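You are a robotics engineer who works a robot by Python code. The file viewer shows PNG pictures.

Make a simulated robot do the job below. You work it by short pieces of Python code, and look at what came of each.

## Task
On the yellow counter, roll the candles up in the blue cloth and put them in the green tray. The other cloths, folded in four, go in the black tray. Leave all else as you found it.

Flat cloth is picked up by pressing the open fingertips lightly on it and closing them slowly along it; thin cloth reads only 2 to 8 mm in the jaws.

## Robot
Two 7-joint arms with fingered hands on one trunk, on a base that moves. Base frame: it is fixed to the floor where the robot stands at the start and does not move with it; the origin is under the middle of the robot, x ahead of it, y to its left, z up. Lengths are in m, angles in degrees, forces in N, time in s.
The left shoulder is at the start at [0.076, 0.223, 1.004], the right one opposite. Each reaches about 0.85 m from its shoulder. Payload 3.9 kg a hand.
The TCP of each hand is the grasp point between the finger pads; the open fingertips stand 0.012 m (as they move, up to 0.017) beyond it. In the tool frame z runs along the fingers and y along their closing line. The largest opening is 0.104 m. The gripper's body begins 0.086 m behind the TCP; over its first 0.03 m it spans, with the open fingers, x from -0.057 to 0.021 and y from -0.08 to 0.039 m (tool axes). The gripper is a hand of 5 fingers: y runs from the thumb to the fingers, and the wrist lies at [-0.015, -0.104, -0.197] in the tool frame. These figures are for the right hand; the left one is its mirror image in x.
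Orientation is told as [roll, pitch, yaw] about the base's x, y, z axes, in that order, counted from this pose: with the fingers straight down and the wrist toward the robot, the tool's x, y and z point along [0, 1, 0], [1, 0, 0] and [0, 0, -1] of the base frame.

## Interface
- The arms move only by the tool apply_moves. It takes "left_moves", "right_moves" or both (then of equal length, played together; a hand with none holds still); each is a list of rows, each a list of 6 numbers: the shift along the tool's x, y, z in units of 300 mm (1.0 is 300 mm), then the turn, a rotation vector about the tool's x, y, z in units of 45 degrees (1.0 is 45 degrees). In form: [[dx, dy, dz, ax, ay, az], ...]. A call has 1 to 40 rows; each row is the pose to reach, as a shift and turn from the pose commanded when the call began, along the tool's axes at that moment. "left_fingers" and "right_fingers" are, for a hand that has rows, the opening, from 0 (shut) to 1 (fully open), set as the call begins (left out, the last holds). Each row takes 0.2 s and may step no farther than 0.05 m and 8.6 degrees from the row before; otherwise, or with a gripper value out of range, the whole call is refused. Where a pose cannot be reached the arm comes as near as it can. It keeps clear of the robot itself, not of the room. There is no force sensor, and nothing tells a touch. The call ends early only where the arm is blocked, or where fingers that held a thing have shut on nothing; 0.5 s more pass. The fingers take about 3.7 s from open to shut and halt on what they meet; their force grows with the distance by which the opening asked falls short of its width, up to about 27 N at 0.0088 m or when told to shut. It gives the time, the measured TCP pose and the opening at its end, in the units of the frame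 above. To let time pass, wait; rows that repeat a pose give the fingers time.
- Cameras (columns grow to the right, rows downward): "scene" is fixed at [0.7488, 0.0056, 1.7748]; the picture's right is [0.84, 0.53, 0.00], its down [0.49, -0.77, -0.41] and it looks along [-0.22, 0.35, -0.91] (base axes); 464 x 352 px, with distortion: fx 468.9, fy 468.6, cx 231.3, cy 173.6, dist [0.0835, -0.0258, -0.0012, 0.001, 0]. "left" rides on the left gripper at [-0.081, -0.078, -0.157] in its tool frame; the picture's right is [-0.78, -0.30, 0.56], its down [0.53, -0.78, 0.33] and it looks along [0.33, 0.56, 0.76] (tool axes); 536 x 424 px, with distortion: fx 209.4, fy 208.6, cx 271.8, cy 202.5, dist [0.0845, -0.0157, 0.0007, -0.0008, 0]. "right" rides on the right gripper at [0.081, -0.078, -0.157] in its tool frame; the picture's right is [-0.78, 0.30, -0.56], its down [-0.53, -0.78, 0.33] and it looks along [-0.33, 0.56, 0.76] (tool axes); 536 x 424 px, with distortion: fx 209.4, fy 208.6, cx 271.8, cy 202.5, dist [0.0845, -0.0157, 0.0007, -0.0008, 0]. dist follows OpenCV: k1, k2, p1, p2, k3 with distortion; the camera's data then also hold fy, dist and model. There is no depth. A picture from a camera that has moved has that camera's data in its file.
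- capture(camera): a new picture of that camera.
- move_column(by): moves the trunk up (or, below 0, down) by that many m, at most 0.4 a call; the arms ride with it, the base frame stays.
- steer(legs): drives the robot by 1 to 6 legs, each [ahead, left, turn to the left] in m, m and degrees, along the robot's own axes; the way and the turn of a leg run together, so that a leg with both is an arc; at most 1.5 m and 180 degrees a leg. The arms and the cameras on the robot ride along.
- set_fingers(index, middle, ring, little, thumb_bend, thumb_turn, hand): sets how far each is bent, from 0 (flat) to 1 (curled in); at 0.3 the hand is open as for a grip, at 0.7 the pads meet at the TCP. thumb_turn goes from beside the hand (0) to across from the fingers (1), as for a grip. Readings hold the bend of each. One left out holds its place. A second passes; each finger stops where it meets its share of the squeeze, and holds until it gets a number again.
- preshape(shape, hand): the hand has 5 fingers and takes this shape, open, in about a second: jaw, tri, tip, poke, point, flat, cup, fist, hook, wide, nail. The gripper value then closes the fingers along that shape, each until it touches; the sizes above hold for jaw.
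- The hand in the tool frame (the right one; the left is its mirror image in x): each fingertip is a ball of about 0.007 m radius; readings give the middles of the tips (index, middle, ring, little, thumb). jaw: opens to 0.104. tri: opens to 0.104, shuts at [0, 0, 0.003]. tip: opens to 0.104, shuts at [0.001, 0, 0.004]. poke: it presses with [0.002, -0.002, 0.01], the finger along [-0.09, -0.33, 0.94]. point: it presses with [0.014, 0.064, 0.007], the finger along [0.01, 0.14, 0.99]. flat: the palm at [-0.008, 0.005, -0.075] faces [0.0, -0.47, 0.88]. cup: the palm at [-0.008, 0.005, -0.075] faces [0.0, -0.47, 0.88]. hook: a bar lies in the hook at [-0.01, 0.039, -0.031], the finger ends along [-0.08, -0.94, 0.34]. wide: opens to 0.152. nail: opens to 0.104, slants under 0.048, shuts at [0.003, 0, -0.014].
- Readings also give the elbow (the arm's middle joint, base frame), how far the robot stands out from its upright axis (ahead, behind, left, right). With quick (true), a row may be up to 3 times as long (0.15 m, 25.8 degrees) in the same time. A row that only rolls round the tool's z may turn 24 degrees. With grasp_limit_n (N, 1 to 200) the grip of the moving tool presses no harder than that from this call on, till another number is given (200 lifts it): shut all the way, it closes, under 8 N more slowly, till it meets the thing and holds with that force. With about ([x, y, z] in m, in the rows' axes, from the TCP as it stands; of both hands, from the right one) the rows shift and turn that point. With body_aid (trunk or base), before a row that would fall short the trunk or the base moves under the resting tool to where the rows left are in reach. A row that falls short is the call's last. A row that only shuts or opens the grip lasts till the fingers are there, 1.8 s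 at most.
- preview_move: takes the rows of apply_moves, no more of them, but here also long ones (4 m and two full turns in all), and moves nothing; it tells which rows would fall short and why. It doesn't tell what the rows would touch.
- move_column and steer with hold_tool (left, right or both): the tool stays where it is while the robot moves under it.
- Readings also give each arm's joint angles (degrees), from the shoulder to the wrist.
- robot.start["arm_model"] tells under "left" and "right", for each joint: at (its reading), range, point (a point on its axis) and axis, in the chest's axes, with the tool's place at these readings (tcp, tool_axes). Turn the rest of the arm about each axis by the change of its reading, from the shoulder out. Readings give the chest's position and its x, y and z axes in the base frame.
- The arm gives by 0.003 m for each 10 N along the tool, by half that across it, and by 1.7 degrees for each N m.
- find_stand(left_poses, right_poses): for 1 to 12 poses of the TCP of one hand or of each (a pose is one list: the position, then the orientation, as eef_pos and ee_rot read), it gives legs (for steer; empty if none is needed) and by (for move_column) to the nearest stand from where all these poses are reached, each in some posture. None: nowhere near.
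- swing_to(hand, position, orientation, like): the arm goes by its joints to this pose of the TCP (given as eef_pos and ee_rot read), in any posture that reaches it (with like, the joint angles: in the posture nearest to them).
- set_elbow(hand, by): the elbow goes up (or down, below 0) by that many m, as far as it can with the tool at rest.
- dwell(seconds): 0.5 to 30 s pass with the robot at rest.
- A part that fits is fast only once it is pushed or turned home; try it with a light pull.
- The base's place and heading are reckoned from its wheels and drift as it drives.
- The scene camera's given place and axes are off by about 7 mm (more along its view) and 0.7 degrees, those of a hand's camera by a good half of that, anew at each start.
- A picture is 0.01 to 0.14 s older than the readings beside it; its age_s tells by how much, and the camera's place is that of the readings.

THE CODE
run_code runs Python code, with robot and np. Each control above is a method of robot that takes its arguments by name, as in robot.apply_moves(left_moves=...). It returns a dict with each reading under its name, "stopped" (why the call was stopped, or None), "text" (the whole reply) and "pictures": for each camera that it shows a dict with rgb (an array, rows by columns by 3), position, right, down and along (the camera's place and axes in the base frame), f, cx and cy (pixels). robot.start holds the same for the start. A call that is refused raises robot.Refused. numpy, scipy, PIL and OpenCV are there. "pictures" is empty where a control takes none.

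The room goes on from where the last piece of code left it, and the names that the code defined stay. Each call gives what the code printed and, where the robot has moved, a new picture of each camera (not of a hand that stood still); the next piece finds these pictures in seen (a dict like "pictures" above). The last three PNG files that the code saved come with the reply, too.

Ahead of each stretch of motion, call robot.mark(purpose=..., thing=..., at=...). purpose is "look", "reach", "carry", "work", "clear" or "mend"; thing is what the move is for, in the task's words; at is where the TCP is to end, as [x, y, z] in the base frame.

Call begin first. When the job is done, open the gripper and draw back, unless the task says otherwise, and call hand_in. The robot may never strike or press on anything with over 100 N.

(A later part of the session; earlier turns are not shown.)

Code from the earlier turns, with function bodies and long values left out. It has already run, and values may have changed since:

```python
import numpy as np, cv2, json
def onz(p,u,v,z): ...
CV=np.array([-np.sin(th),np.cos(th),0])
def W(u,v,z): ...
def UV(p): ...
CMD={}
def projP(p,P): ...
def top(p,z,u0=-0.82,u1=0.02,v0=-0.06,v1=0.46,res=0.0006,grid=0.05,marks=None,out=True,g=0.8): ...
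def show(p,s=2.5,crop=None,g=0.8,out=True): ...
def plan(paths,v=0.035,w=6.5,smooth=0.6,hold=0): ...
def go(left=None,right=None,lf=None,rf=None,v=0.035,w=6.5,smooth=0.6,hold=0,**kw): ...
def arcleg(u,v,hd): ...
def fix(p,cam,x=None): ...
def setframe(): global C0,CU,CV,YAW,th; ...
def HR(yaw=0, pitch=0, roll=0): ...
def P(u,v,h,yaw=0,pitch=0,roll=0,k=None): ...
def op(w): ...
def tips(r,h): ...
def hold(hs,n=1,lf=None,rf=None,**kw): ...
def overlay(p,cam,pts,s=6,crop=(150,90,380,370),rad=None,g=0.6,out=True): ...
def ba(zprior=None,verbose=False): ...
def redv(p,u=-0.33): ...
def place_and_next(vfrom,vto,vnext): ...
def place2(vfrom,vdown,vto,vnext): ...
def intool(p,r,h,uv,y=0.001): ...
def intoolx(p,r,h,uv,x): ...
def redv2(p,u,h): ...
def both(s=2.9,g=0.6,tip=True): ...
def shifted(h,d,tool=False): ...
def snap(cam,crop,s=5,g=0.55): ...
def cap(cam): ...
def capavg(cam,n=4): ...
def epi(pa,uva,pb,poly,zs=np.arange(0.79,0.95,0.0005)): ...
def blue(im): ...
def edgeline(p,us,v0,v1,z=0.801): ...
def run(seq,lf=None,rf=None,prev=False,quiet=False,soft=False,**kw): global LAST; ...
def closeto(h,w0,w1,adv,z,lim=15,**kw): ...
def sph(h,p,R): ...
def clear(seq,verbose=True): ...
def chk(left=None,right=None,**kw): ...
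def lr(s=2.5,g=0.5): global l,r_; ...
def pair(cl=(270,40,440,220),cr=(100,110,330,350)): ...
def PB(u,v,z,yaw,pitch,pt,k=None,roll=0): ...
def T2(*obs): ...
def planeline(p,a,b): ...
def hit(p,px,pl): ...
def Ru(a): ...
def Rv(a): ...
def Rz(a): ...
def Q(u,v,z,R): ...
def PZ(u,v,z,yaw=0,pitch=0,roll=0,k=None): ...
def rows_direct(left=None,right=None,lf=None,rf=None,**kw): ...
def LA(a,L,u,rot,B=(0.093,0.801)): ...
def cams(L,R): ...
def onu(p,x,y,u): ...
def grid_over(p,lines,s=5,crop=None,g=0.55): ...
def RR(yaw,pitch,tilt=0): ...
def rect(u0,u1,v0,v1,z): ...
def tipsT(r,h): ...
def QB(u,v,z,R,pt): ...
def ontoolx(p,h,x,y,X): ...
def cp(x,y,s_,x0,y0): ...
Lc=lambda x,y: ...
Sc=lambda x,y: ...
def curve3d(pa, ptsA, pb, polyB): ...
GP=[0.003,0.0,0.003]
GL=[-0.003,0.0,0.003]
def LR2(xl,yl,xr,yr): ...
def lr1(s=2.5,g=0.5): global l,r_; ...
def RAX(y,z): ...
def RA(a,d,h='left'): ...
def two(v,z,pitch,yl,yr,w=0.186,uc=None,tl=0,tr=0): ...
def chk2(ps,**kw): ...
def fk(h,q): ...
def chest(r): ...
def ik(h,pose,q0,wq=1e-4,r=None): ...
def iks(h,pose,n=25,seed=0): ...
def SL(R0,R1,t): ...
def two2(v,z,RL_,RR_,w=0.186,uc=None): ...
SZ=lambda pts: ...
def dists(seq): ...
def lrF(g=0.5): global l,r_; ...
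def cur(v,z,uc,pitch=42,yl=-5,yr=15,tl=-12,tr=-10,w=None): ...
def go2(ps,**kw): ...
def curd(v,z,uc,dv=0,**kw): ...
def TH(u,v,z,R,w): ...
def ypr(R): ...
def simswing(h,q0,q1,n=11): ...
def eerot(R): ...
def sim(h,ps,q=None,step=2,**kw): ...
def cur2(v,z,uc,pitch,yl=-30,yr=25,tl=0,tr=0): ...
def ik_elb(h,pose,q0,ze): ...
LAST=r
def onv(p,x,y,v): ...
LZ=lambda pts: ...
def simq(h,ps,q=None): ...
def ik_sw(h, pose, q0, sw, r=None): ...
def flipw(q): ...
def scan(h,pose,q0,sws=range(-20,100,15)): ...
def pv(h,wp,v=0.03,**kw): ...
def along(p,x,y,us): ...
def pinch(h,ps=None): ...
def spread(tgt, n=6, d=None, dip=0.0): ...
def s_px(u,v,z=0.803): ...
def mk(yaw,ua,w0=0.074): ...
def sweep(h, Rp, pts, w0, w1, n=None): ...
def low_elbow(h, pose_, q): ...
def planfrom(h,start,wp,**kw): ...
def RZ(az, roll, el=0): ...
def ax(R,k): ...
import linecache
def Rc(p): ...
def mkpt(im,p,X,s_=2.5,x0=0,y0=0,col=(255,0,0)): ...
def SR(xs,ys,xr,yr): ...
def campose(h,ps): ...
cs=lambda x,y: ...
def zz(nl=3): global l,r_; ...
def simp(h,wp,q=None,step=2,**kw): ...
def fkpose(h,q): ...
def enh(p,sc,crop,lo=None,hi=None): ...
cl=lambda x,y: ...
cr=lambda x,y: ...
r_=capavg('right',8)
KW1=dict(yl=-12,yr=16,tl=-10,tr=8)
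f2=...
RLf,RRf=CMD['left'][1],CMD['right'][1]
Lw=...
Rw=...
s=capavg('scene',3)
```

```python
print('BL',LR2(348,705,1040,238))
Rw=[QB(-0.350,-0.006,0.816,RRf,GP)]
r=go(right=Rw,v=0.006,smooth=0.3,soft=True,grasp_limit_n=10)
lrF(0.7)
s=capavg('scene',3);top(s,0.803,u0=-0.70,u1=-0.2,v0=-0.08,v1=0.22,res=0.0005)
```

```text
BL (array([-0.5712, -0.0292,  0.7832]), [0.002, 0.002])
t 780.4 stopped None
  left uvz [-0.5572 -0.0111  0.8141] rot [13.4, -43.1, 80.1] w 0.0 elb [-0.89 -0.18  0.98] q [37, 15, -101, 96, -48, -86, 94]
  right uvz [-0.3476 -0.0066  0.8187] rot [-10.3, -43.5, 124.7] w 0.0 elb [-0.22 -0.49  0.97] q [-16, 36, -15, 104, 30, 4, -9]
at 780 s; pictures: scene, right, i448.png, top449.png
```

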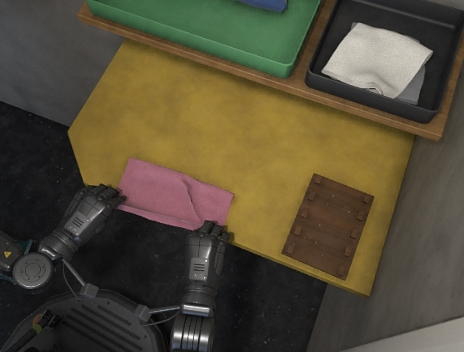

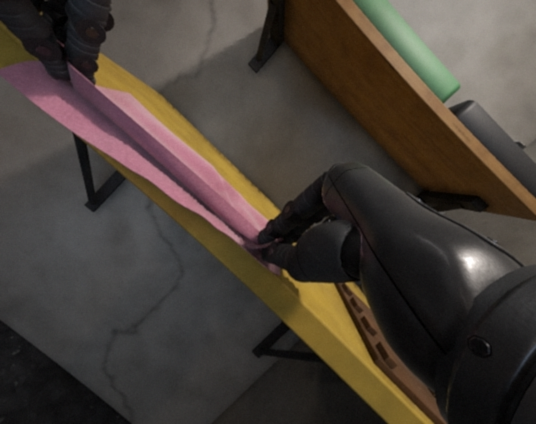

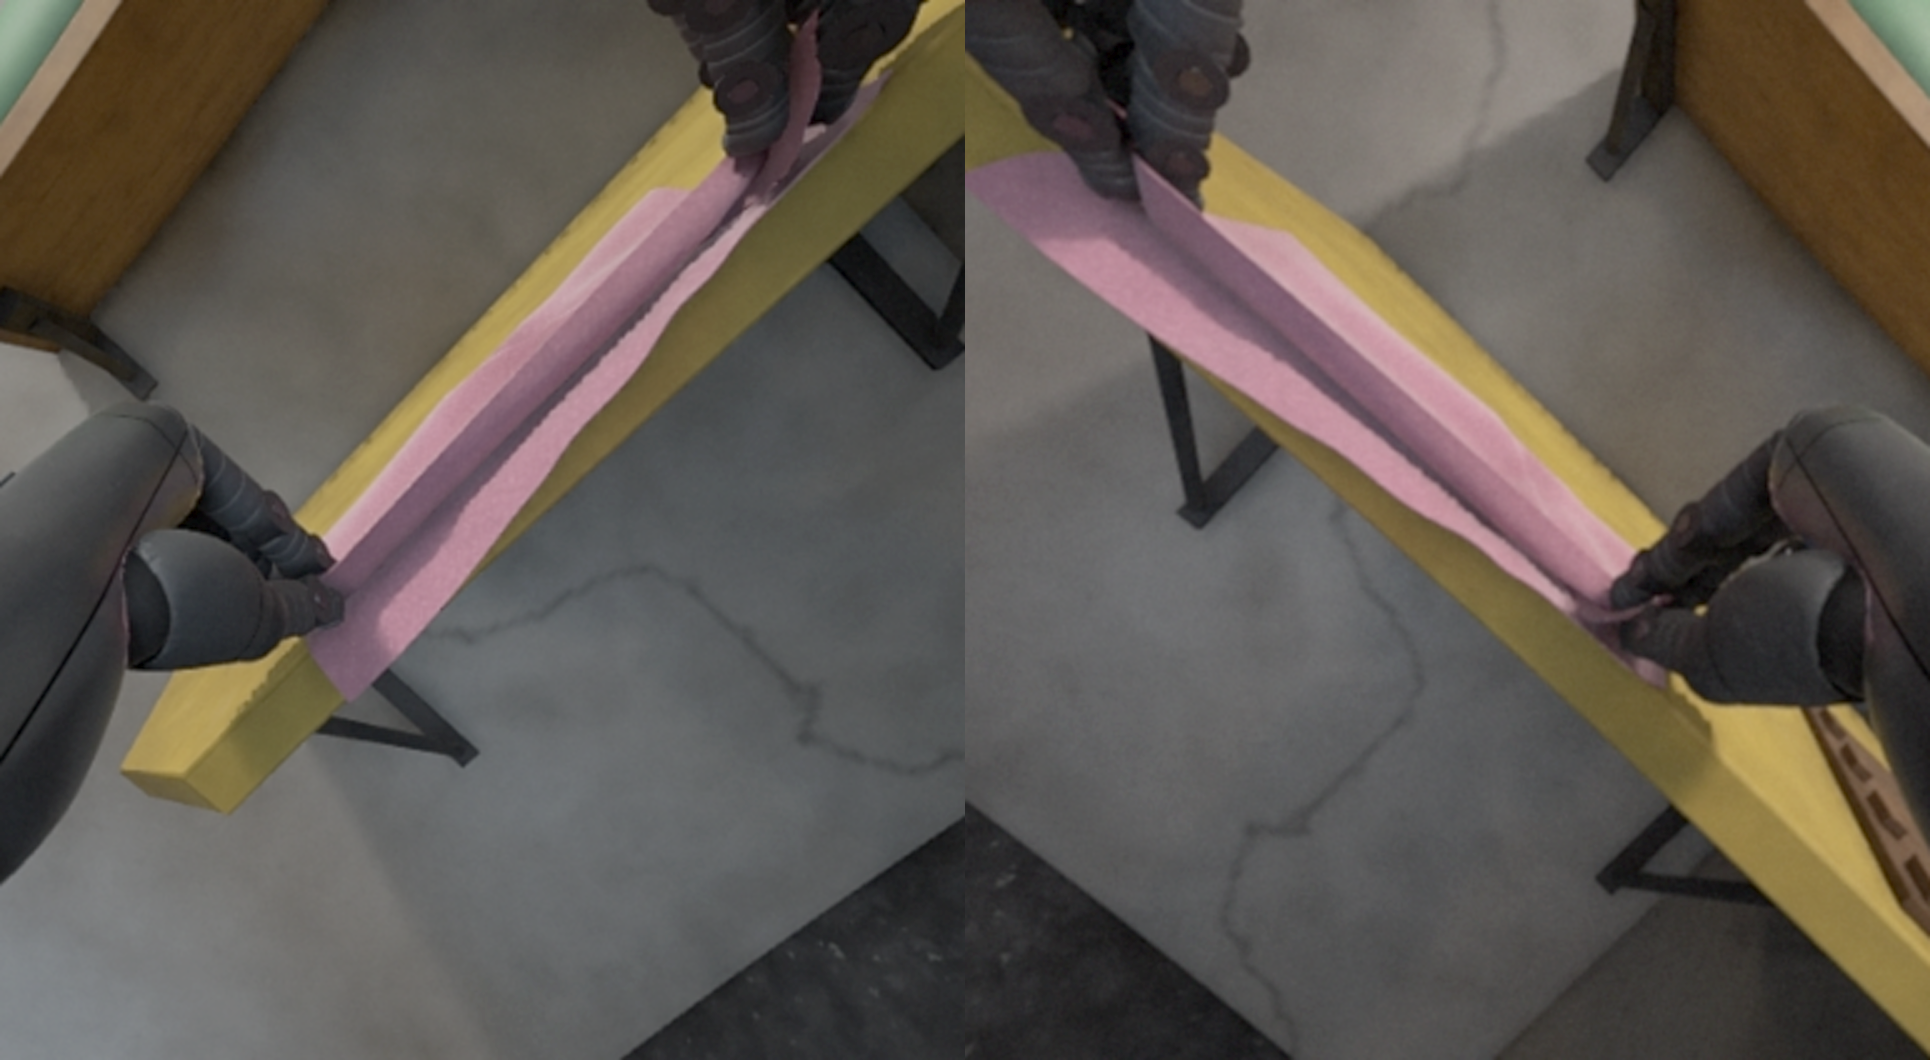

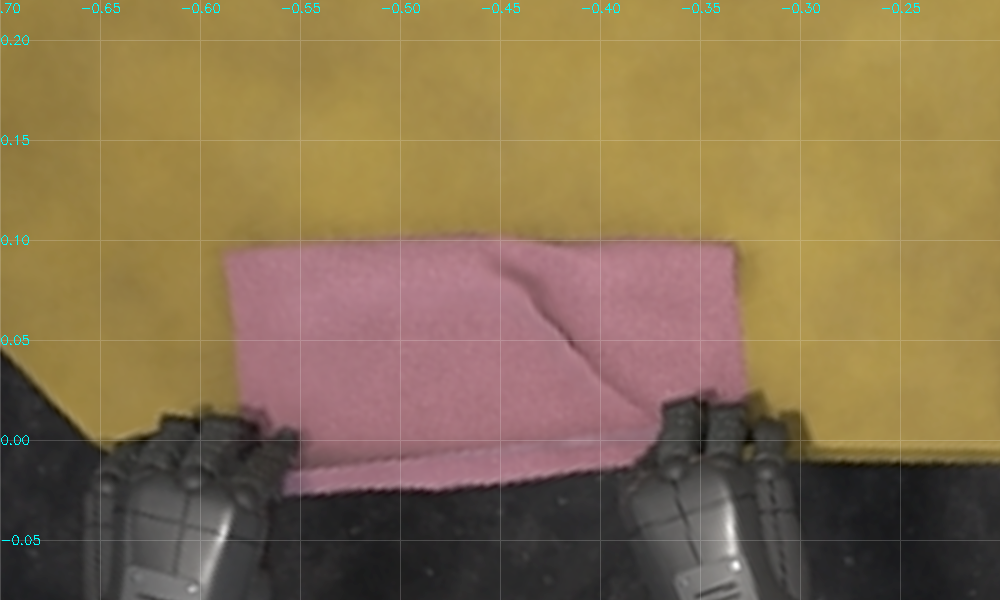

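```python
robot.mark(purpose='clear',thing='pink cloth',at=list(map(float,W(-0.44,-0.06,0.83))))
def relrows(h,w,n): 
    p,R=CMD[h];return [(p+R[:,1]*min(w,0.028*0.2*(i+1))/2,R) for i in range(n)]
r=run({'right':relrows('right',0.024,4)},rf=op(0.03),soft=True,quiet=True)
pR,RR_=CMD['right']
Rrows=[(pR-CV*0.006*(i+1)+np.array([0,0,0.002*(i+1)]),RR_) for i in range(5)]
r=run({'left':relrows('left',0.026,5),'right':Rrows},lf=op(0.03),rf=op(0.05),soft=True)
lrF(0.7)
s=capavg('scene',3);top(s,0.803,u0=-0.70,u1=-0.2,v0=-0.08,v1=0.22,res=0.0005)
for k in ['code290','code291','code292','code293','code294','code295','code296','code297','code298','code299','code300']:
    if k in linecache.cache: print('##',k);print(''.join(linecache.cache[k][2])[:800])
```

```text
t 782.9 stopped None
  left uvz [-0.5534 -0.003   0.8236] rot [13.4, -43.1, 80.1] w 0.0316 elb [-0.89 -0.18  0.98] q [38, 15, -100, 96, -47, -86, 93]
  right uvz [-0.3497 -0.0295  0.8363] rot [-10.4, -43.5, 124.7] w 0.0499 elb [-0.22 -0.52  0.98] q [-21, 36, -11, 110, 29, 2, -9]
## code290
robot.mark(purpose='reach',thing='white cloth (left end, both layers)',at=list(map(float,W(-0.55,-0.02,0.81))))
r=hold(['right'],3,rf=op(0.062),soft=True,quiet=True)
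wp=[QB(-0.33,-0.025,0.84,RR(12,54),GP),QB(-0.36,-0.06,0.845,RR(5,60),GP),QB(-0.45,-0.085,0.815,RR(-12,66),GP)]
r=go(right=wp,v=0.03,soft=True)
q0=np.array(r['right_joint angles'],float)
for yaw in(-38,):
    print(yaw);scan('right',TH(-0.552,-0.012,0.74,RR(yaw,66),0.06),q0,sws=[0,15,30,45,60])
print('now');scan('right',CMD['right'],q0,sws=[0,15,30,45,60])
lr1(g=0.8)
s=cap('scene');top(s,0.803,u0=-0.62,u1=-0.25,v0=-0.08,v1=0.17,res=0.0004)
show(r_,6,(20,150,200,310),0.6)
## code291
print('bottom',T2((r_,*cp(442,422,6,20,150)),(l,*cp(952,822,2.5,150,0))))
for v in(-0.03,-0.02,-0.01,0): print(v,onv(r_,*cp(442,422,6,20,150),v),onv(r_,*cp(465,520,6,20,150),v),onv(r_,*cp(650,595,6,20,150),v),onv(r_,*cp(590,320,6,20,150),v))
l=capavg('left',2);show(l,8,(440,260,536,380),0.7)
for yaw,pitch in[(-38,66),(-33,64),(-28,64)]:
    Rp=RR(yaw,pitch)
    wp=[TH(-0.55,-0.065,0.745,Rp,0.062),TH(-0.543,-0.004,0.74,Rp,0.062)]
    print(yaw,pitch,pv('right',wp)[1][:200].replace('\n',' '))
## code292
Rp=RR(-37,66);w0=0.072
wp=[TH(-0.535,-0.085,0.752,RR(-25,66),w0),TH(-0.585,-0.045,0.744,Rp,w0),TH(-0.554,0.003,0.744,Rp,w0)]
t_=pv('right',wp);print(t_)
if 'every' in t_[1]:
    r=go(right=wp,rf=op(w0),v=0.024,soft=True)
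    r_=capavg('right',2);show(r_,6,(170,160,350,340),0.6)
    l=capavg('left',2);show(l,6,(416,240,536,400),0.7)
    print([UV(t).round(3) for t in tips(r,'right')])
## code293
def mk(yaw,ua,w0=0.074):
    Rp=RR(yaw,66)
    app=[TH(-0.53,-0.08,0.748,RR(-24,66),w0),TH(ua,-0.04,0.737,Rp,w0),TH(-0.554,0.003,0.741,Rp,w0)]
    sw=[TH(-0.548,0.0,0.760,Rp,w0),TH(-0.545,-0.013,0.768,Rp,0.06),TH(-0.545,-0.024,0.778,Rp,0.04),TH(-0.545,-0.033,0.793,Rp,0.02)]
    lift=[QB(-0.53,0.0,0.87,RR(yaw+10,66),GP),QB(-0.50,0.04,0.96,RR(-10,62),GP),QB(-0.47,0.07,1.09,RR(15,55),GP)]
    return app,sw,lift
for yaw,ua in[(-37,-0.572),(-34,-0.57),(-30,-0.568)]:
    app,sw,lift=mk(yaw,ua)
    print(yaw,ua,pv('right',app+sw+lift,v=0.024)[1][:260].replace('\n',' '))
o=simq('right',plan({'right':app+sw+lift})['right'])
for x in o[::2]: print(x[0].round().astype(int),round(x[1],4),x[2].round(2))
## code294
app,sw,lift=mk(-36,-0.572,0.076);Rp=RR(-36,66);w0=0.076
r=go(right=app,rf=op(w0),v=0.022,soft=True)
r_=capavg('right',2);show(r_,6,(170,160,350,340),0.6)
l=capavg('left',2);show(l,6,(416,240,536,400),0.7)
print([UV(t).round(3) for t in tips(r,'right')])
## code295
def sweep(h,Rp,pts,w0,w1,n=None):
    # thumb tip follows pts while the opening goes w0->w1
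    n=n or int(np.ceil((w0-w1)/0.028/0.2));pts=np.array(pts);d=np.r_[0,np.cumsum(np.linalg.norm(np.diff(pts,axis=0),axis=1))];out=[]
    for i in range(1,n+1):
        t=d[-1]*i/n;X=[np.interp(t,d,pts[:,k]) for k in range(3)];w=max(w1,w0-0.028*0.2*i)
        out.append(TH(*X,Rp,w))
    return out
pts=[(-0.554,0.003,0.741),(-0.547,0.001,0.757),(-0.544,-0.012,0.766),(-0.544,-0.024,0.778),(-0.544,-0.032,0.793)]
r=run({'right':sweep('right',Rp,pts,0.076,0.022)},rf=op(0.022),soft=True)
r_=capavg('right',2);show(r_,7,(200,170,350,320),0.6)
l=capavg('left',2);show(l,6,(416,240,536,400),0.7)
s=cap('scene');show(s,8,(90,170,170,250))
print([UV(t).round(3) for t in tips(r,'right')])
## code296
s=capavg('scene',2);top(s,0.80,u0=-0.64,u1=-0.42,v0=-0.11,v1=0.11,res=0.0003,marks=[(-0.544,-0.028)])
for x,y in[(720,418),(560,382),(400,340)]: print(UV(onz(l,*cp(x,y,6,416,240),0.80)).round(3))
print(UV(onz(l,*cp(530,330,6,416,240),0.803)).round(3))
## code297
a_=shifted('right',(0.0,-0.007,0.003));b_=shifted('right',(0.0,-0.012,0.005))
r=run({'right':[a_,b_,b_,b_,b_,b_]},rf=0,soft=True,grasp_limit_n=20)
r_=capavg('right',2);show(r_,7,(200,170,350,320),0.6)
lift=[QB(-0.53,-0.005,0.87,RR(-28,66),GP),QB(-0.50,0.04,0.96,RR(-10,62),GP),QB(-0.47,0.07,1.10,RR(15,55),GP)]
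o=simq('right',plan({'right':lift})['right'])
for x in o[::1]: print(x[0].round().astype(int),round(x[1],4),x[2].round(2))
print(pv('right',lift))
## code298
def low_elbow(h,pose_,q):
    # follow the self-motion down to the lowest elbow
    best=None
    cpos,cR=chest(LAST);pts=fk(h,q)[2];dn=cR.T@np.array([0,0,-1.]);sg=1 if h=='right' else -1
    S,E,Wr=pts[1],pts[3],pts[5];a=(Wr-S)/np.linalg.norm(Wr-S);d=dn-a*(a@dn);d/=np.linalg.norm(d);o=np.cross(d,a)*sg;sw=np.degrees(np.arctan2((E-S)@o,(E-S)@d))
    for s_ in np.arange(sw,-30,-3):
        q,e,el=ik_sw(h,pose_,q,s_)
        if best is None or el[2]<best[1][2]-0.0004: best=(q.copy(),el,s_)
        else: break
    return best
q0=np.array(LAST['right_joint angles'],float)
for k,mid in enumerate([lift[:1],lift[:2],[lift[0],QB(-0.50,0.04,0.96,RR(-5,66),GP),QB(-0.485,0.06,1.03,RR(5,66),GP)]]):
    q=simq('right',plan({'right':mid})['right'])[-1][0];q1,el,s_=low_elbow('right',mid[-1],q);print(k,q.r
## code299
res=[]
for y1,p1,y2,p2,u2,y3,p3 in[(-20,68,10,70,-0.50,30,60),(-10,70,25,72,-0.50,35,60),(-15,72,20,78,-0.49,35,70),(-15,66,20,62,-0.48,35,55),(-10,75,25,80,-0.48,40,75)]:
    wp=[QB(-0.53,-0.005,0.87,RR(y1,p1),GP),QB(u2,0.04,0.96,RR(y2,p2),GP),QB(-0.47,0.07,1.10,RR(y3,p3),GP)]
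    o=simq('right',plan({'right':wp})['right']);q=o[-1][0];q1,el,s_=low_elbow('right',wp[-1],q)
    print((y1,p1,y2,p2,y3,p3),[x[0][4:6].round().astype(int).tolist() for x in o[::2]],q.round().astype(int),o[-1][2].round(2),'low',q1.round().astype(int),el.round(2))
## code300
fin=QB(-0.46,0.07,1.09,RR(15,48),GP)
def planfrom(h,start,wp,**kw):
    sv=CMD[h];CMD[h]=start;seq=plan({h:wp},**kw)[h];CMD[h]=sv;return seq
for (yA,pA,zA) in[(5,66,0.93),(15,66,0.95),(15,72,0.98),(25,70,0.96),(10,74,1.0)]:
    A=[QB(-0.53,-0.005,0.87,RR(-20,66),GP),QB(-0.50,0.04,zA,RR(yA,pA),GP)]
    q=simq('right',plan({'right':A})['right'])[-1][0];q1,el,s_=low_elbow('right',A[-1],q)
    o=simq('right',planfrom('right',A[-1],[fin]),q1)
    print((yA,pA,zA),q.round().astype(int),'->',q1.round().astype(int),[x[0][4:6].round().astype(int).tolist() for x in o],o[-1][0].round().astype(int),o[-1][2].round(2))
at 783 s; pictures: scene, right, left, i450.png, top451.png
```

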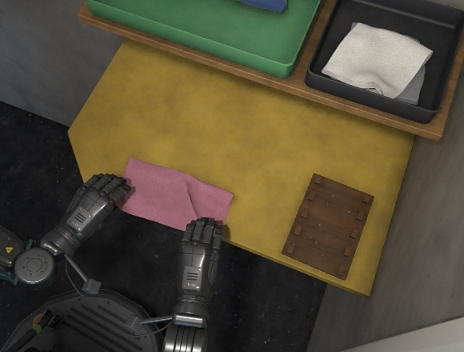

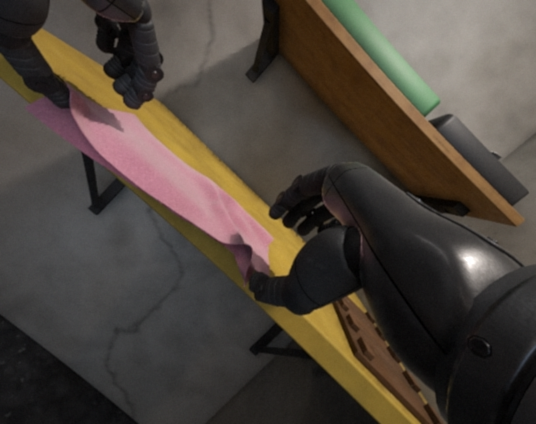

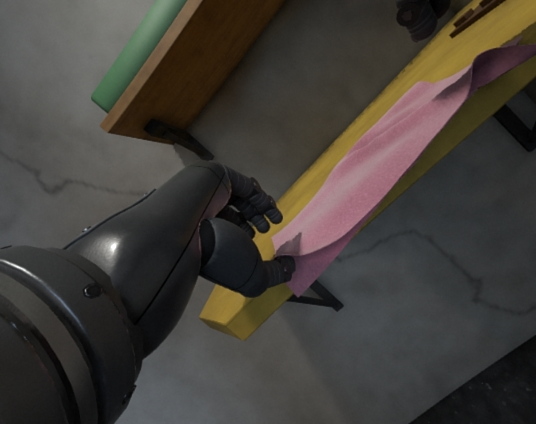

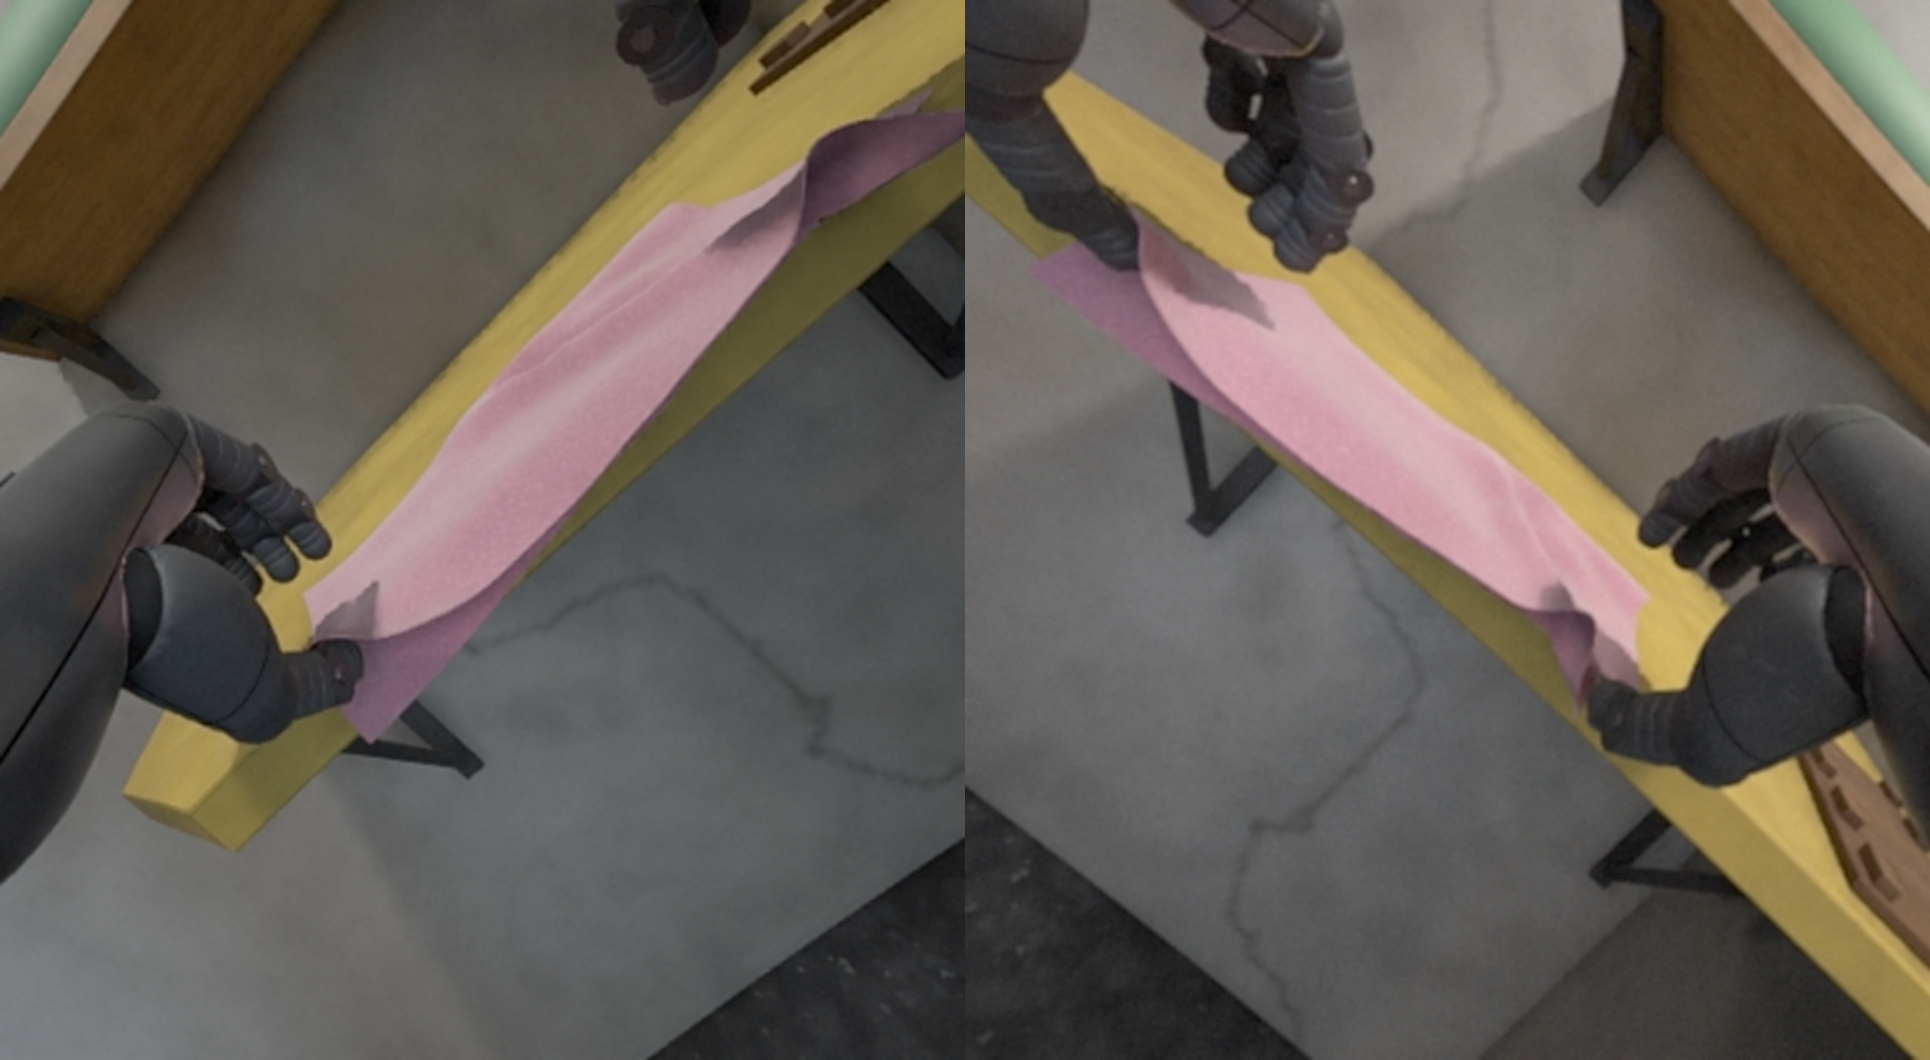

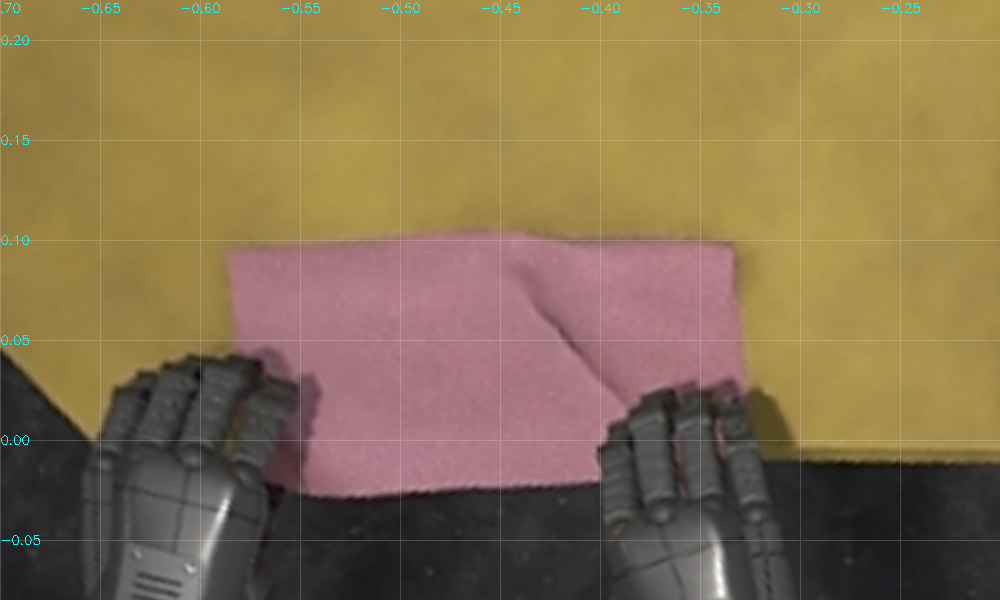

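```python
RLf=CMD['left'][1]
Lw=[QB(-0.555,-0.03,0.828,RLf,GL),QB(-0.59,-0.05,0.86,RR(-18,45,-8),GL),QB(-0.64,-0.01,0.92,RR(-28,43,-4),GL),QB(-0.68,0.05,0.975,RR(-35,42,0),GL)]
Rw=[QB(-0.352,-0.05,0.84,RR(14,48,6),GP),QB(-0.37,-0.07,0.838,RR(8,54,3),GP),QB(-0.41,-0.082,0.825,RR(-2,61),GP),QB(-0.46,-0.085,0.808,RR(-14,66),GP)]
chk(Lw,Rw,v=0.028); simp('right',Rw)
r=go(Lw,Rw,v=0.028,soft=True,rf=op(0.07),lf=op(0.04))
lr1(g=0.7)
s=capavg('scene',3);top(s,0.803,u0=-0.66,u1=-0.28,v0=-0.08,v1=0.16,res=0.0004)
```

```text
clear {}
12 rows every row is in reach
left 
   [-24, 34, -10, 111, 29, 4, -9] 0.0 [-0.23 -0.54  0.98]
   [-31, 24, -8, 110, 27, 16, -13] 0.0 [-0.28 -0.57  0.97]
   [-32, 10, -11, 104, 23, 28, -20] 0.0 [-0.36 -0.58  0.95]
   [-31, -3, -13, 95, 20, 41, -28] 0.0 [-0.43 -0.57  0.95]
   [-30, -6, -13, 92, 19, 45, -30] 0.0 [-0.45 -0.57  0.95]
t 786.5 stopped None
  left uvz [-0.6838  0.0491  0.9773] rot [-0.1, -42.0, 66.8] w 0.0403 elb [-1.1  -0.19  1.14] q [62, 58, -98, 126, -32, -43, 101]
  right uvz [-0.4576 -0.0885  0.8088] rot [-0.3, -66.2, 87.7] w 0.0691 elb [-0.43 -0.56  0.94] q [-30, -2, -16, 92, 25, 47, -34]
at 787 s; pictures: scene, right, left, i452.png, top453.png
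```

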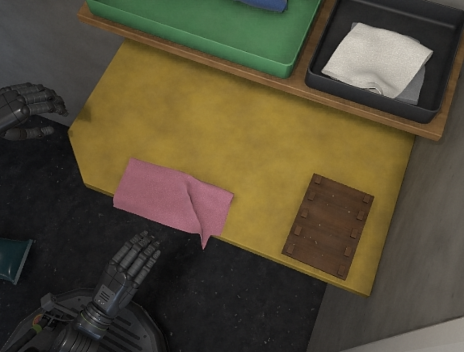

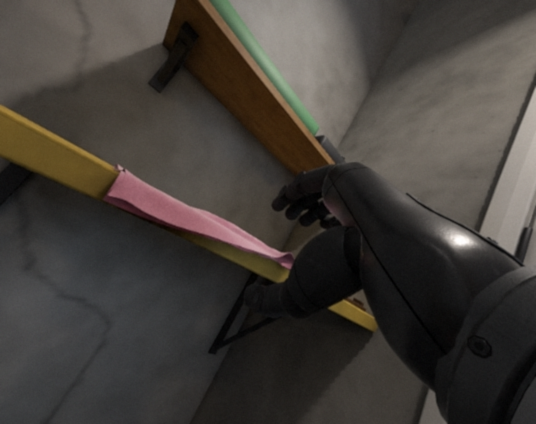

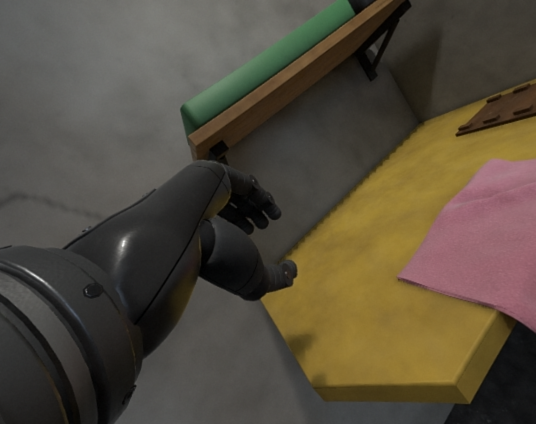

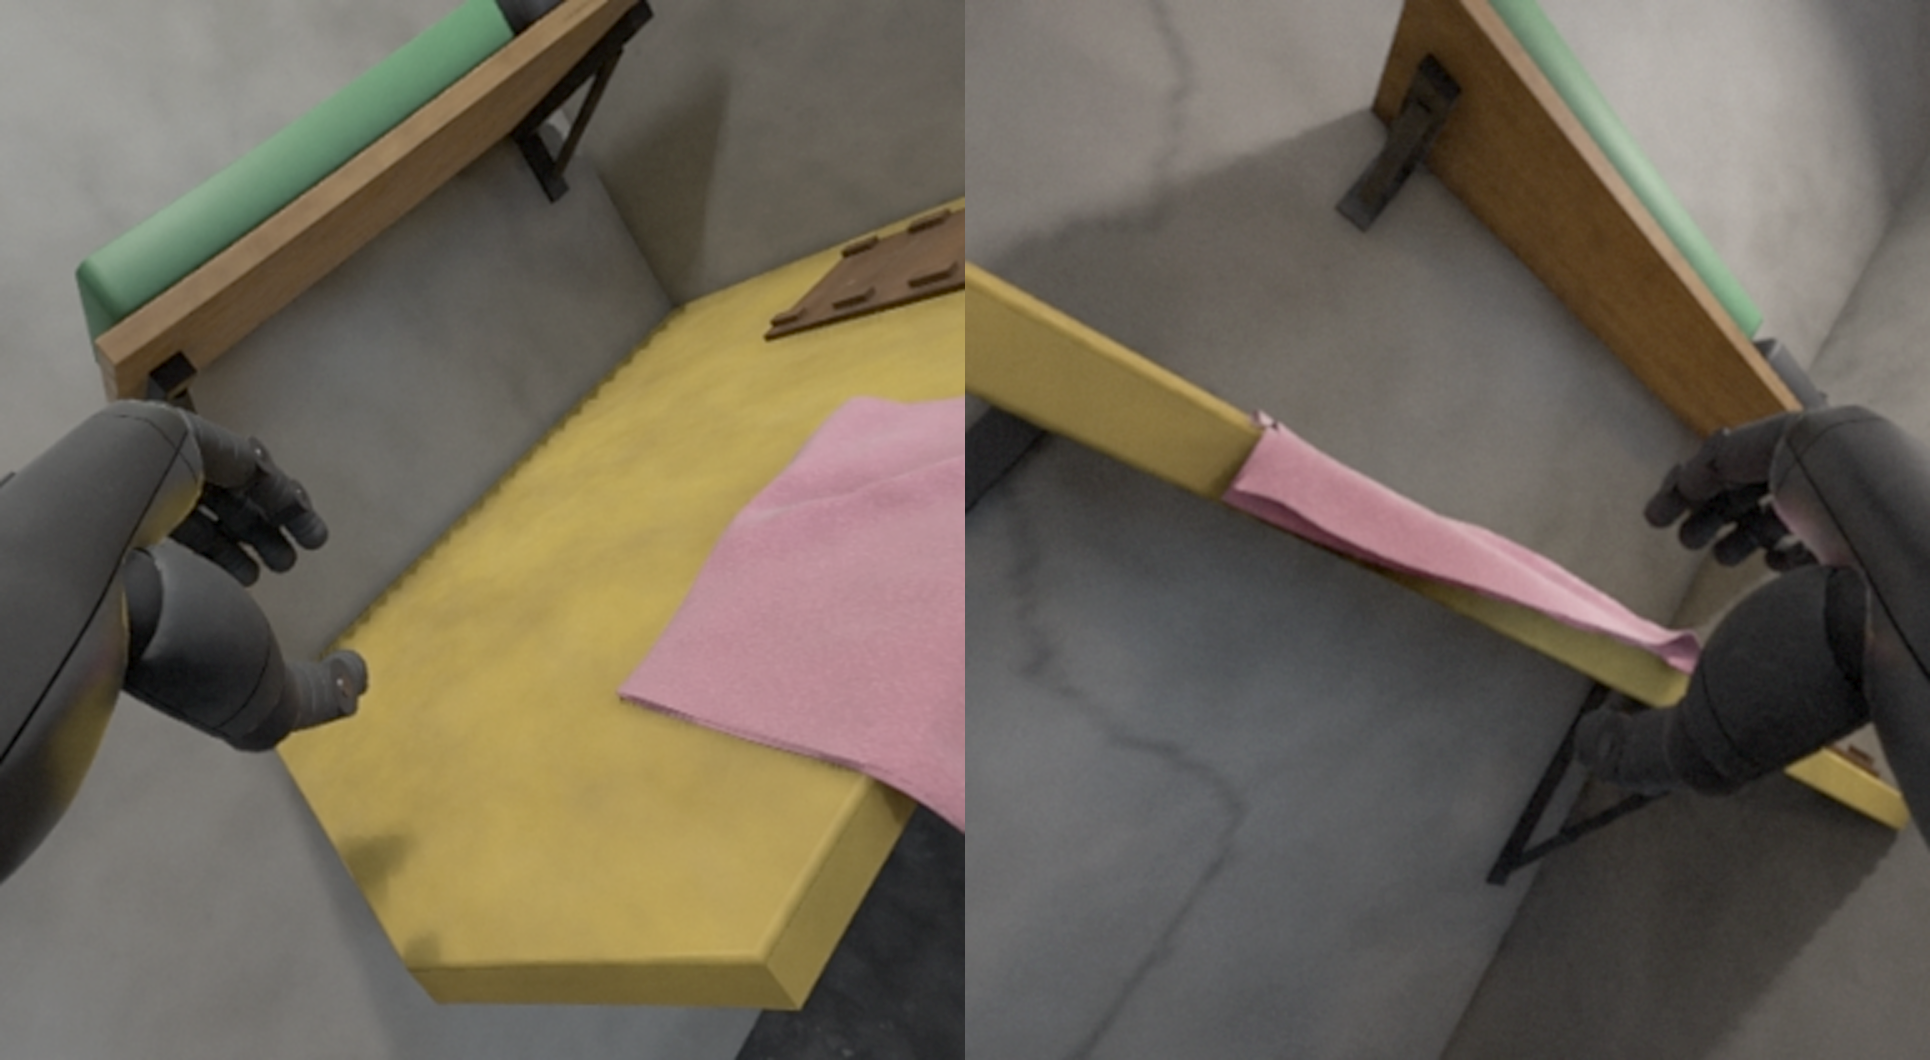

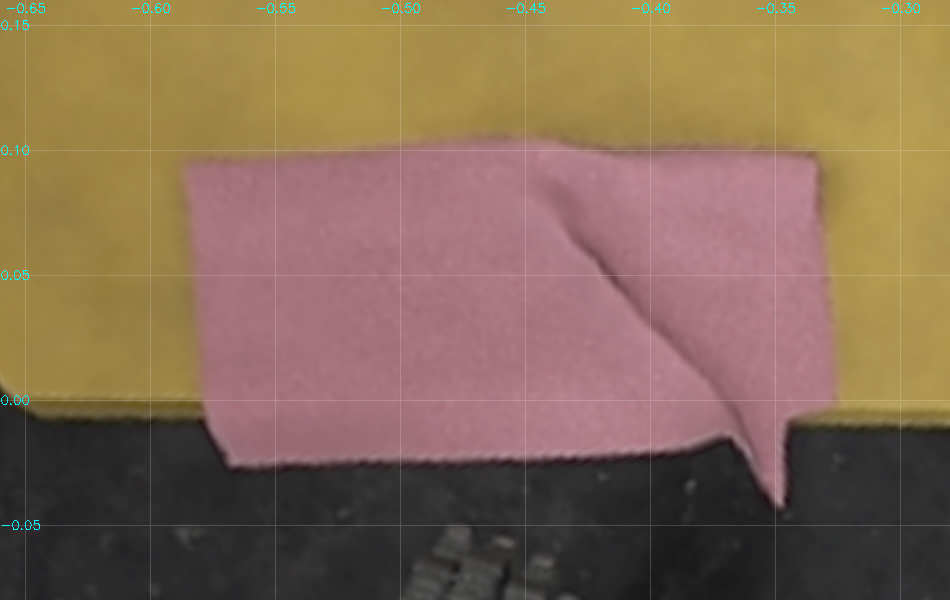

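```python
s=capavg('scene',16); r_=capavg('right',8)
show(s,14,(165,165,245,260),0.7)
enh(r_,12,(215,215,310,290),30,130)
```

```text
at 787 s; pictures: im454.png, i455.png
```

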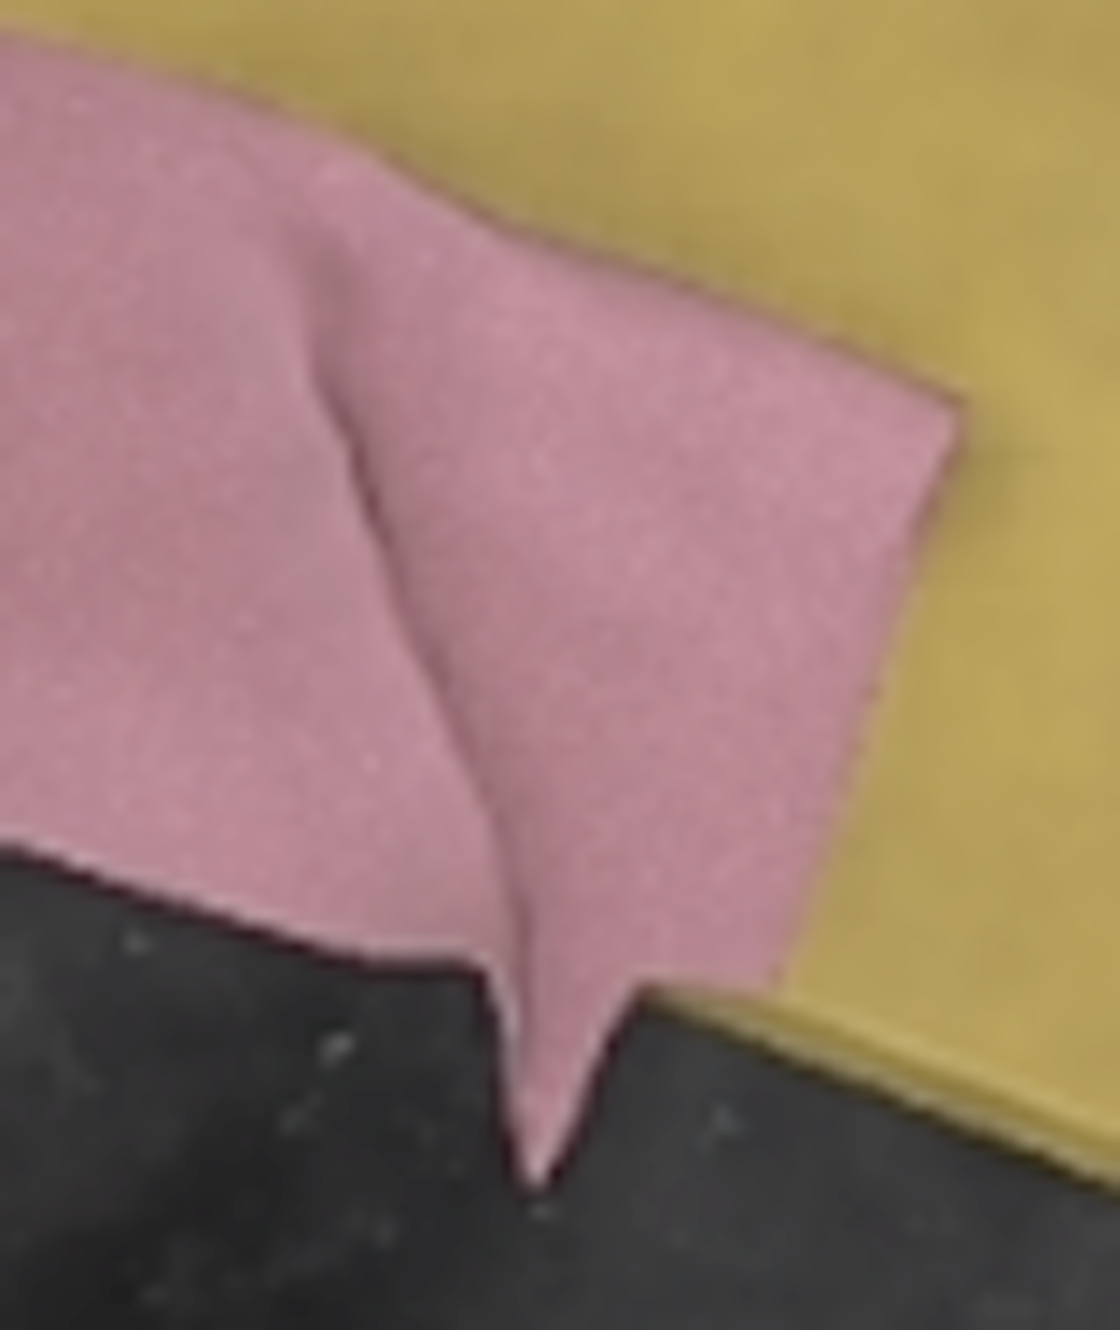

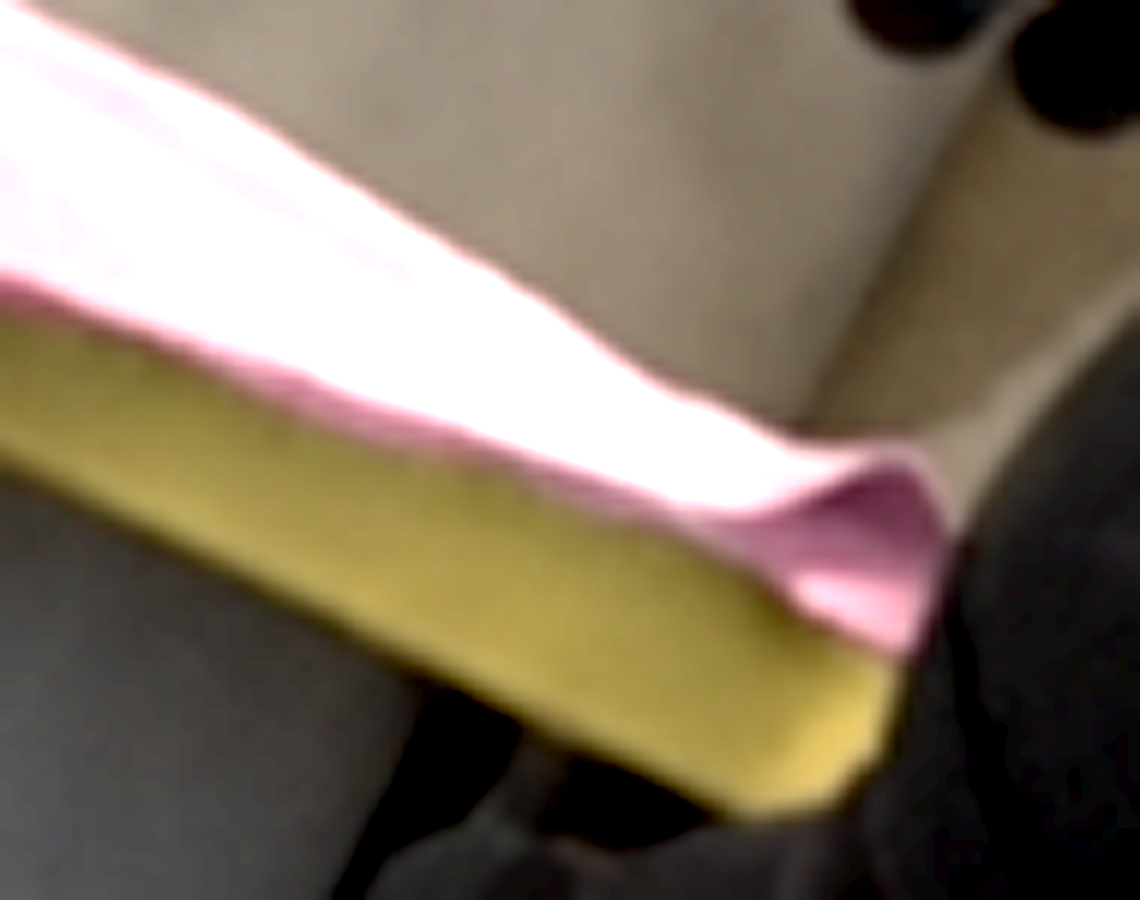

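```python
print([onv(r_,*cp(x-965,y,2.5,0,0),-0.025) for x,y in[(1224,500),(1232,488)]])
Rp=RR(-34,66);w0=0.072
robot.mark(purpose='reach',thing='pink cloth (left end, both layers)',at=list(map(float,W(-0.55,-0.015,0.805))))
app=[TH(-0.535,-0.08,0.752,RR(-24,66),w0),TH(-0.572,-0.04,0.742,Rp,w0),TH(-0.556,0.001,0.746,Rp,w0)]
m,t=pv('right',app,v=0.022);print(m,t);clear(plan({'right':app}))
if 'every' in t:
    r=go(right=app,rf=op(w0),v=0.022,soft=True)
    r_=capavg('right',3);show(r_,6,(170,160,350,340),0.6)
    l=capavg('left',2);show(l,6,(416,240,536,400),0.7)
    print([UV(t).round(3) for t in tips(r,'right')])
```

```text
[array([-0.5761, -0.025 ,  0.7723]), array([-0.5765, -0.025 ,  0.7765])]
9 every row is in reach
right 
clear {('right', 'counter'): (0.011, 6, 9)}
t 791.0 stopped None
  left uvz [-0.6833  0.0502  0.9766] rot [-0.1, -41.9, 66.8] w 0.0403 elb [-1.09 -0.18  1.14] q [62, 58, -98, 126, -32, -44, 101]
  right uvz [-0.5481  0.0137  0.7873] rot [-0.3, -66.2, 67.8] w 0.071 elb [-0.43 -0.31  0.93] q [19, -4, -78, 52, 100, 101, -64]
[array([-0.542,  0.034,  0.825]), array([-0.527,  0.024,  0.825]), array([-0.514,  0.013,  0.827]), array([-0.509, -0.006,  0.833]), array([-0.557,  0.001,  0.746])]
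at 791 s; pictures: scene, right, im456.png, im457.png
```

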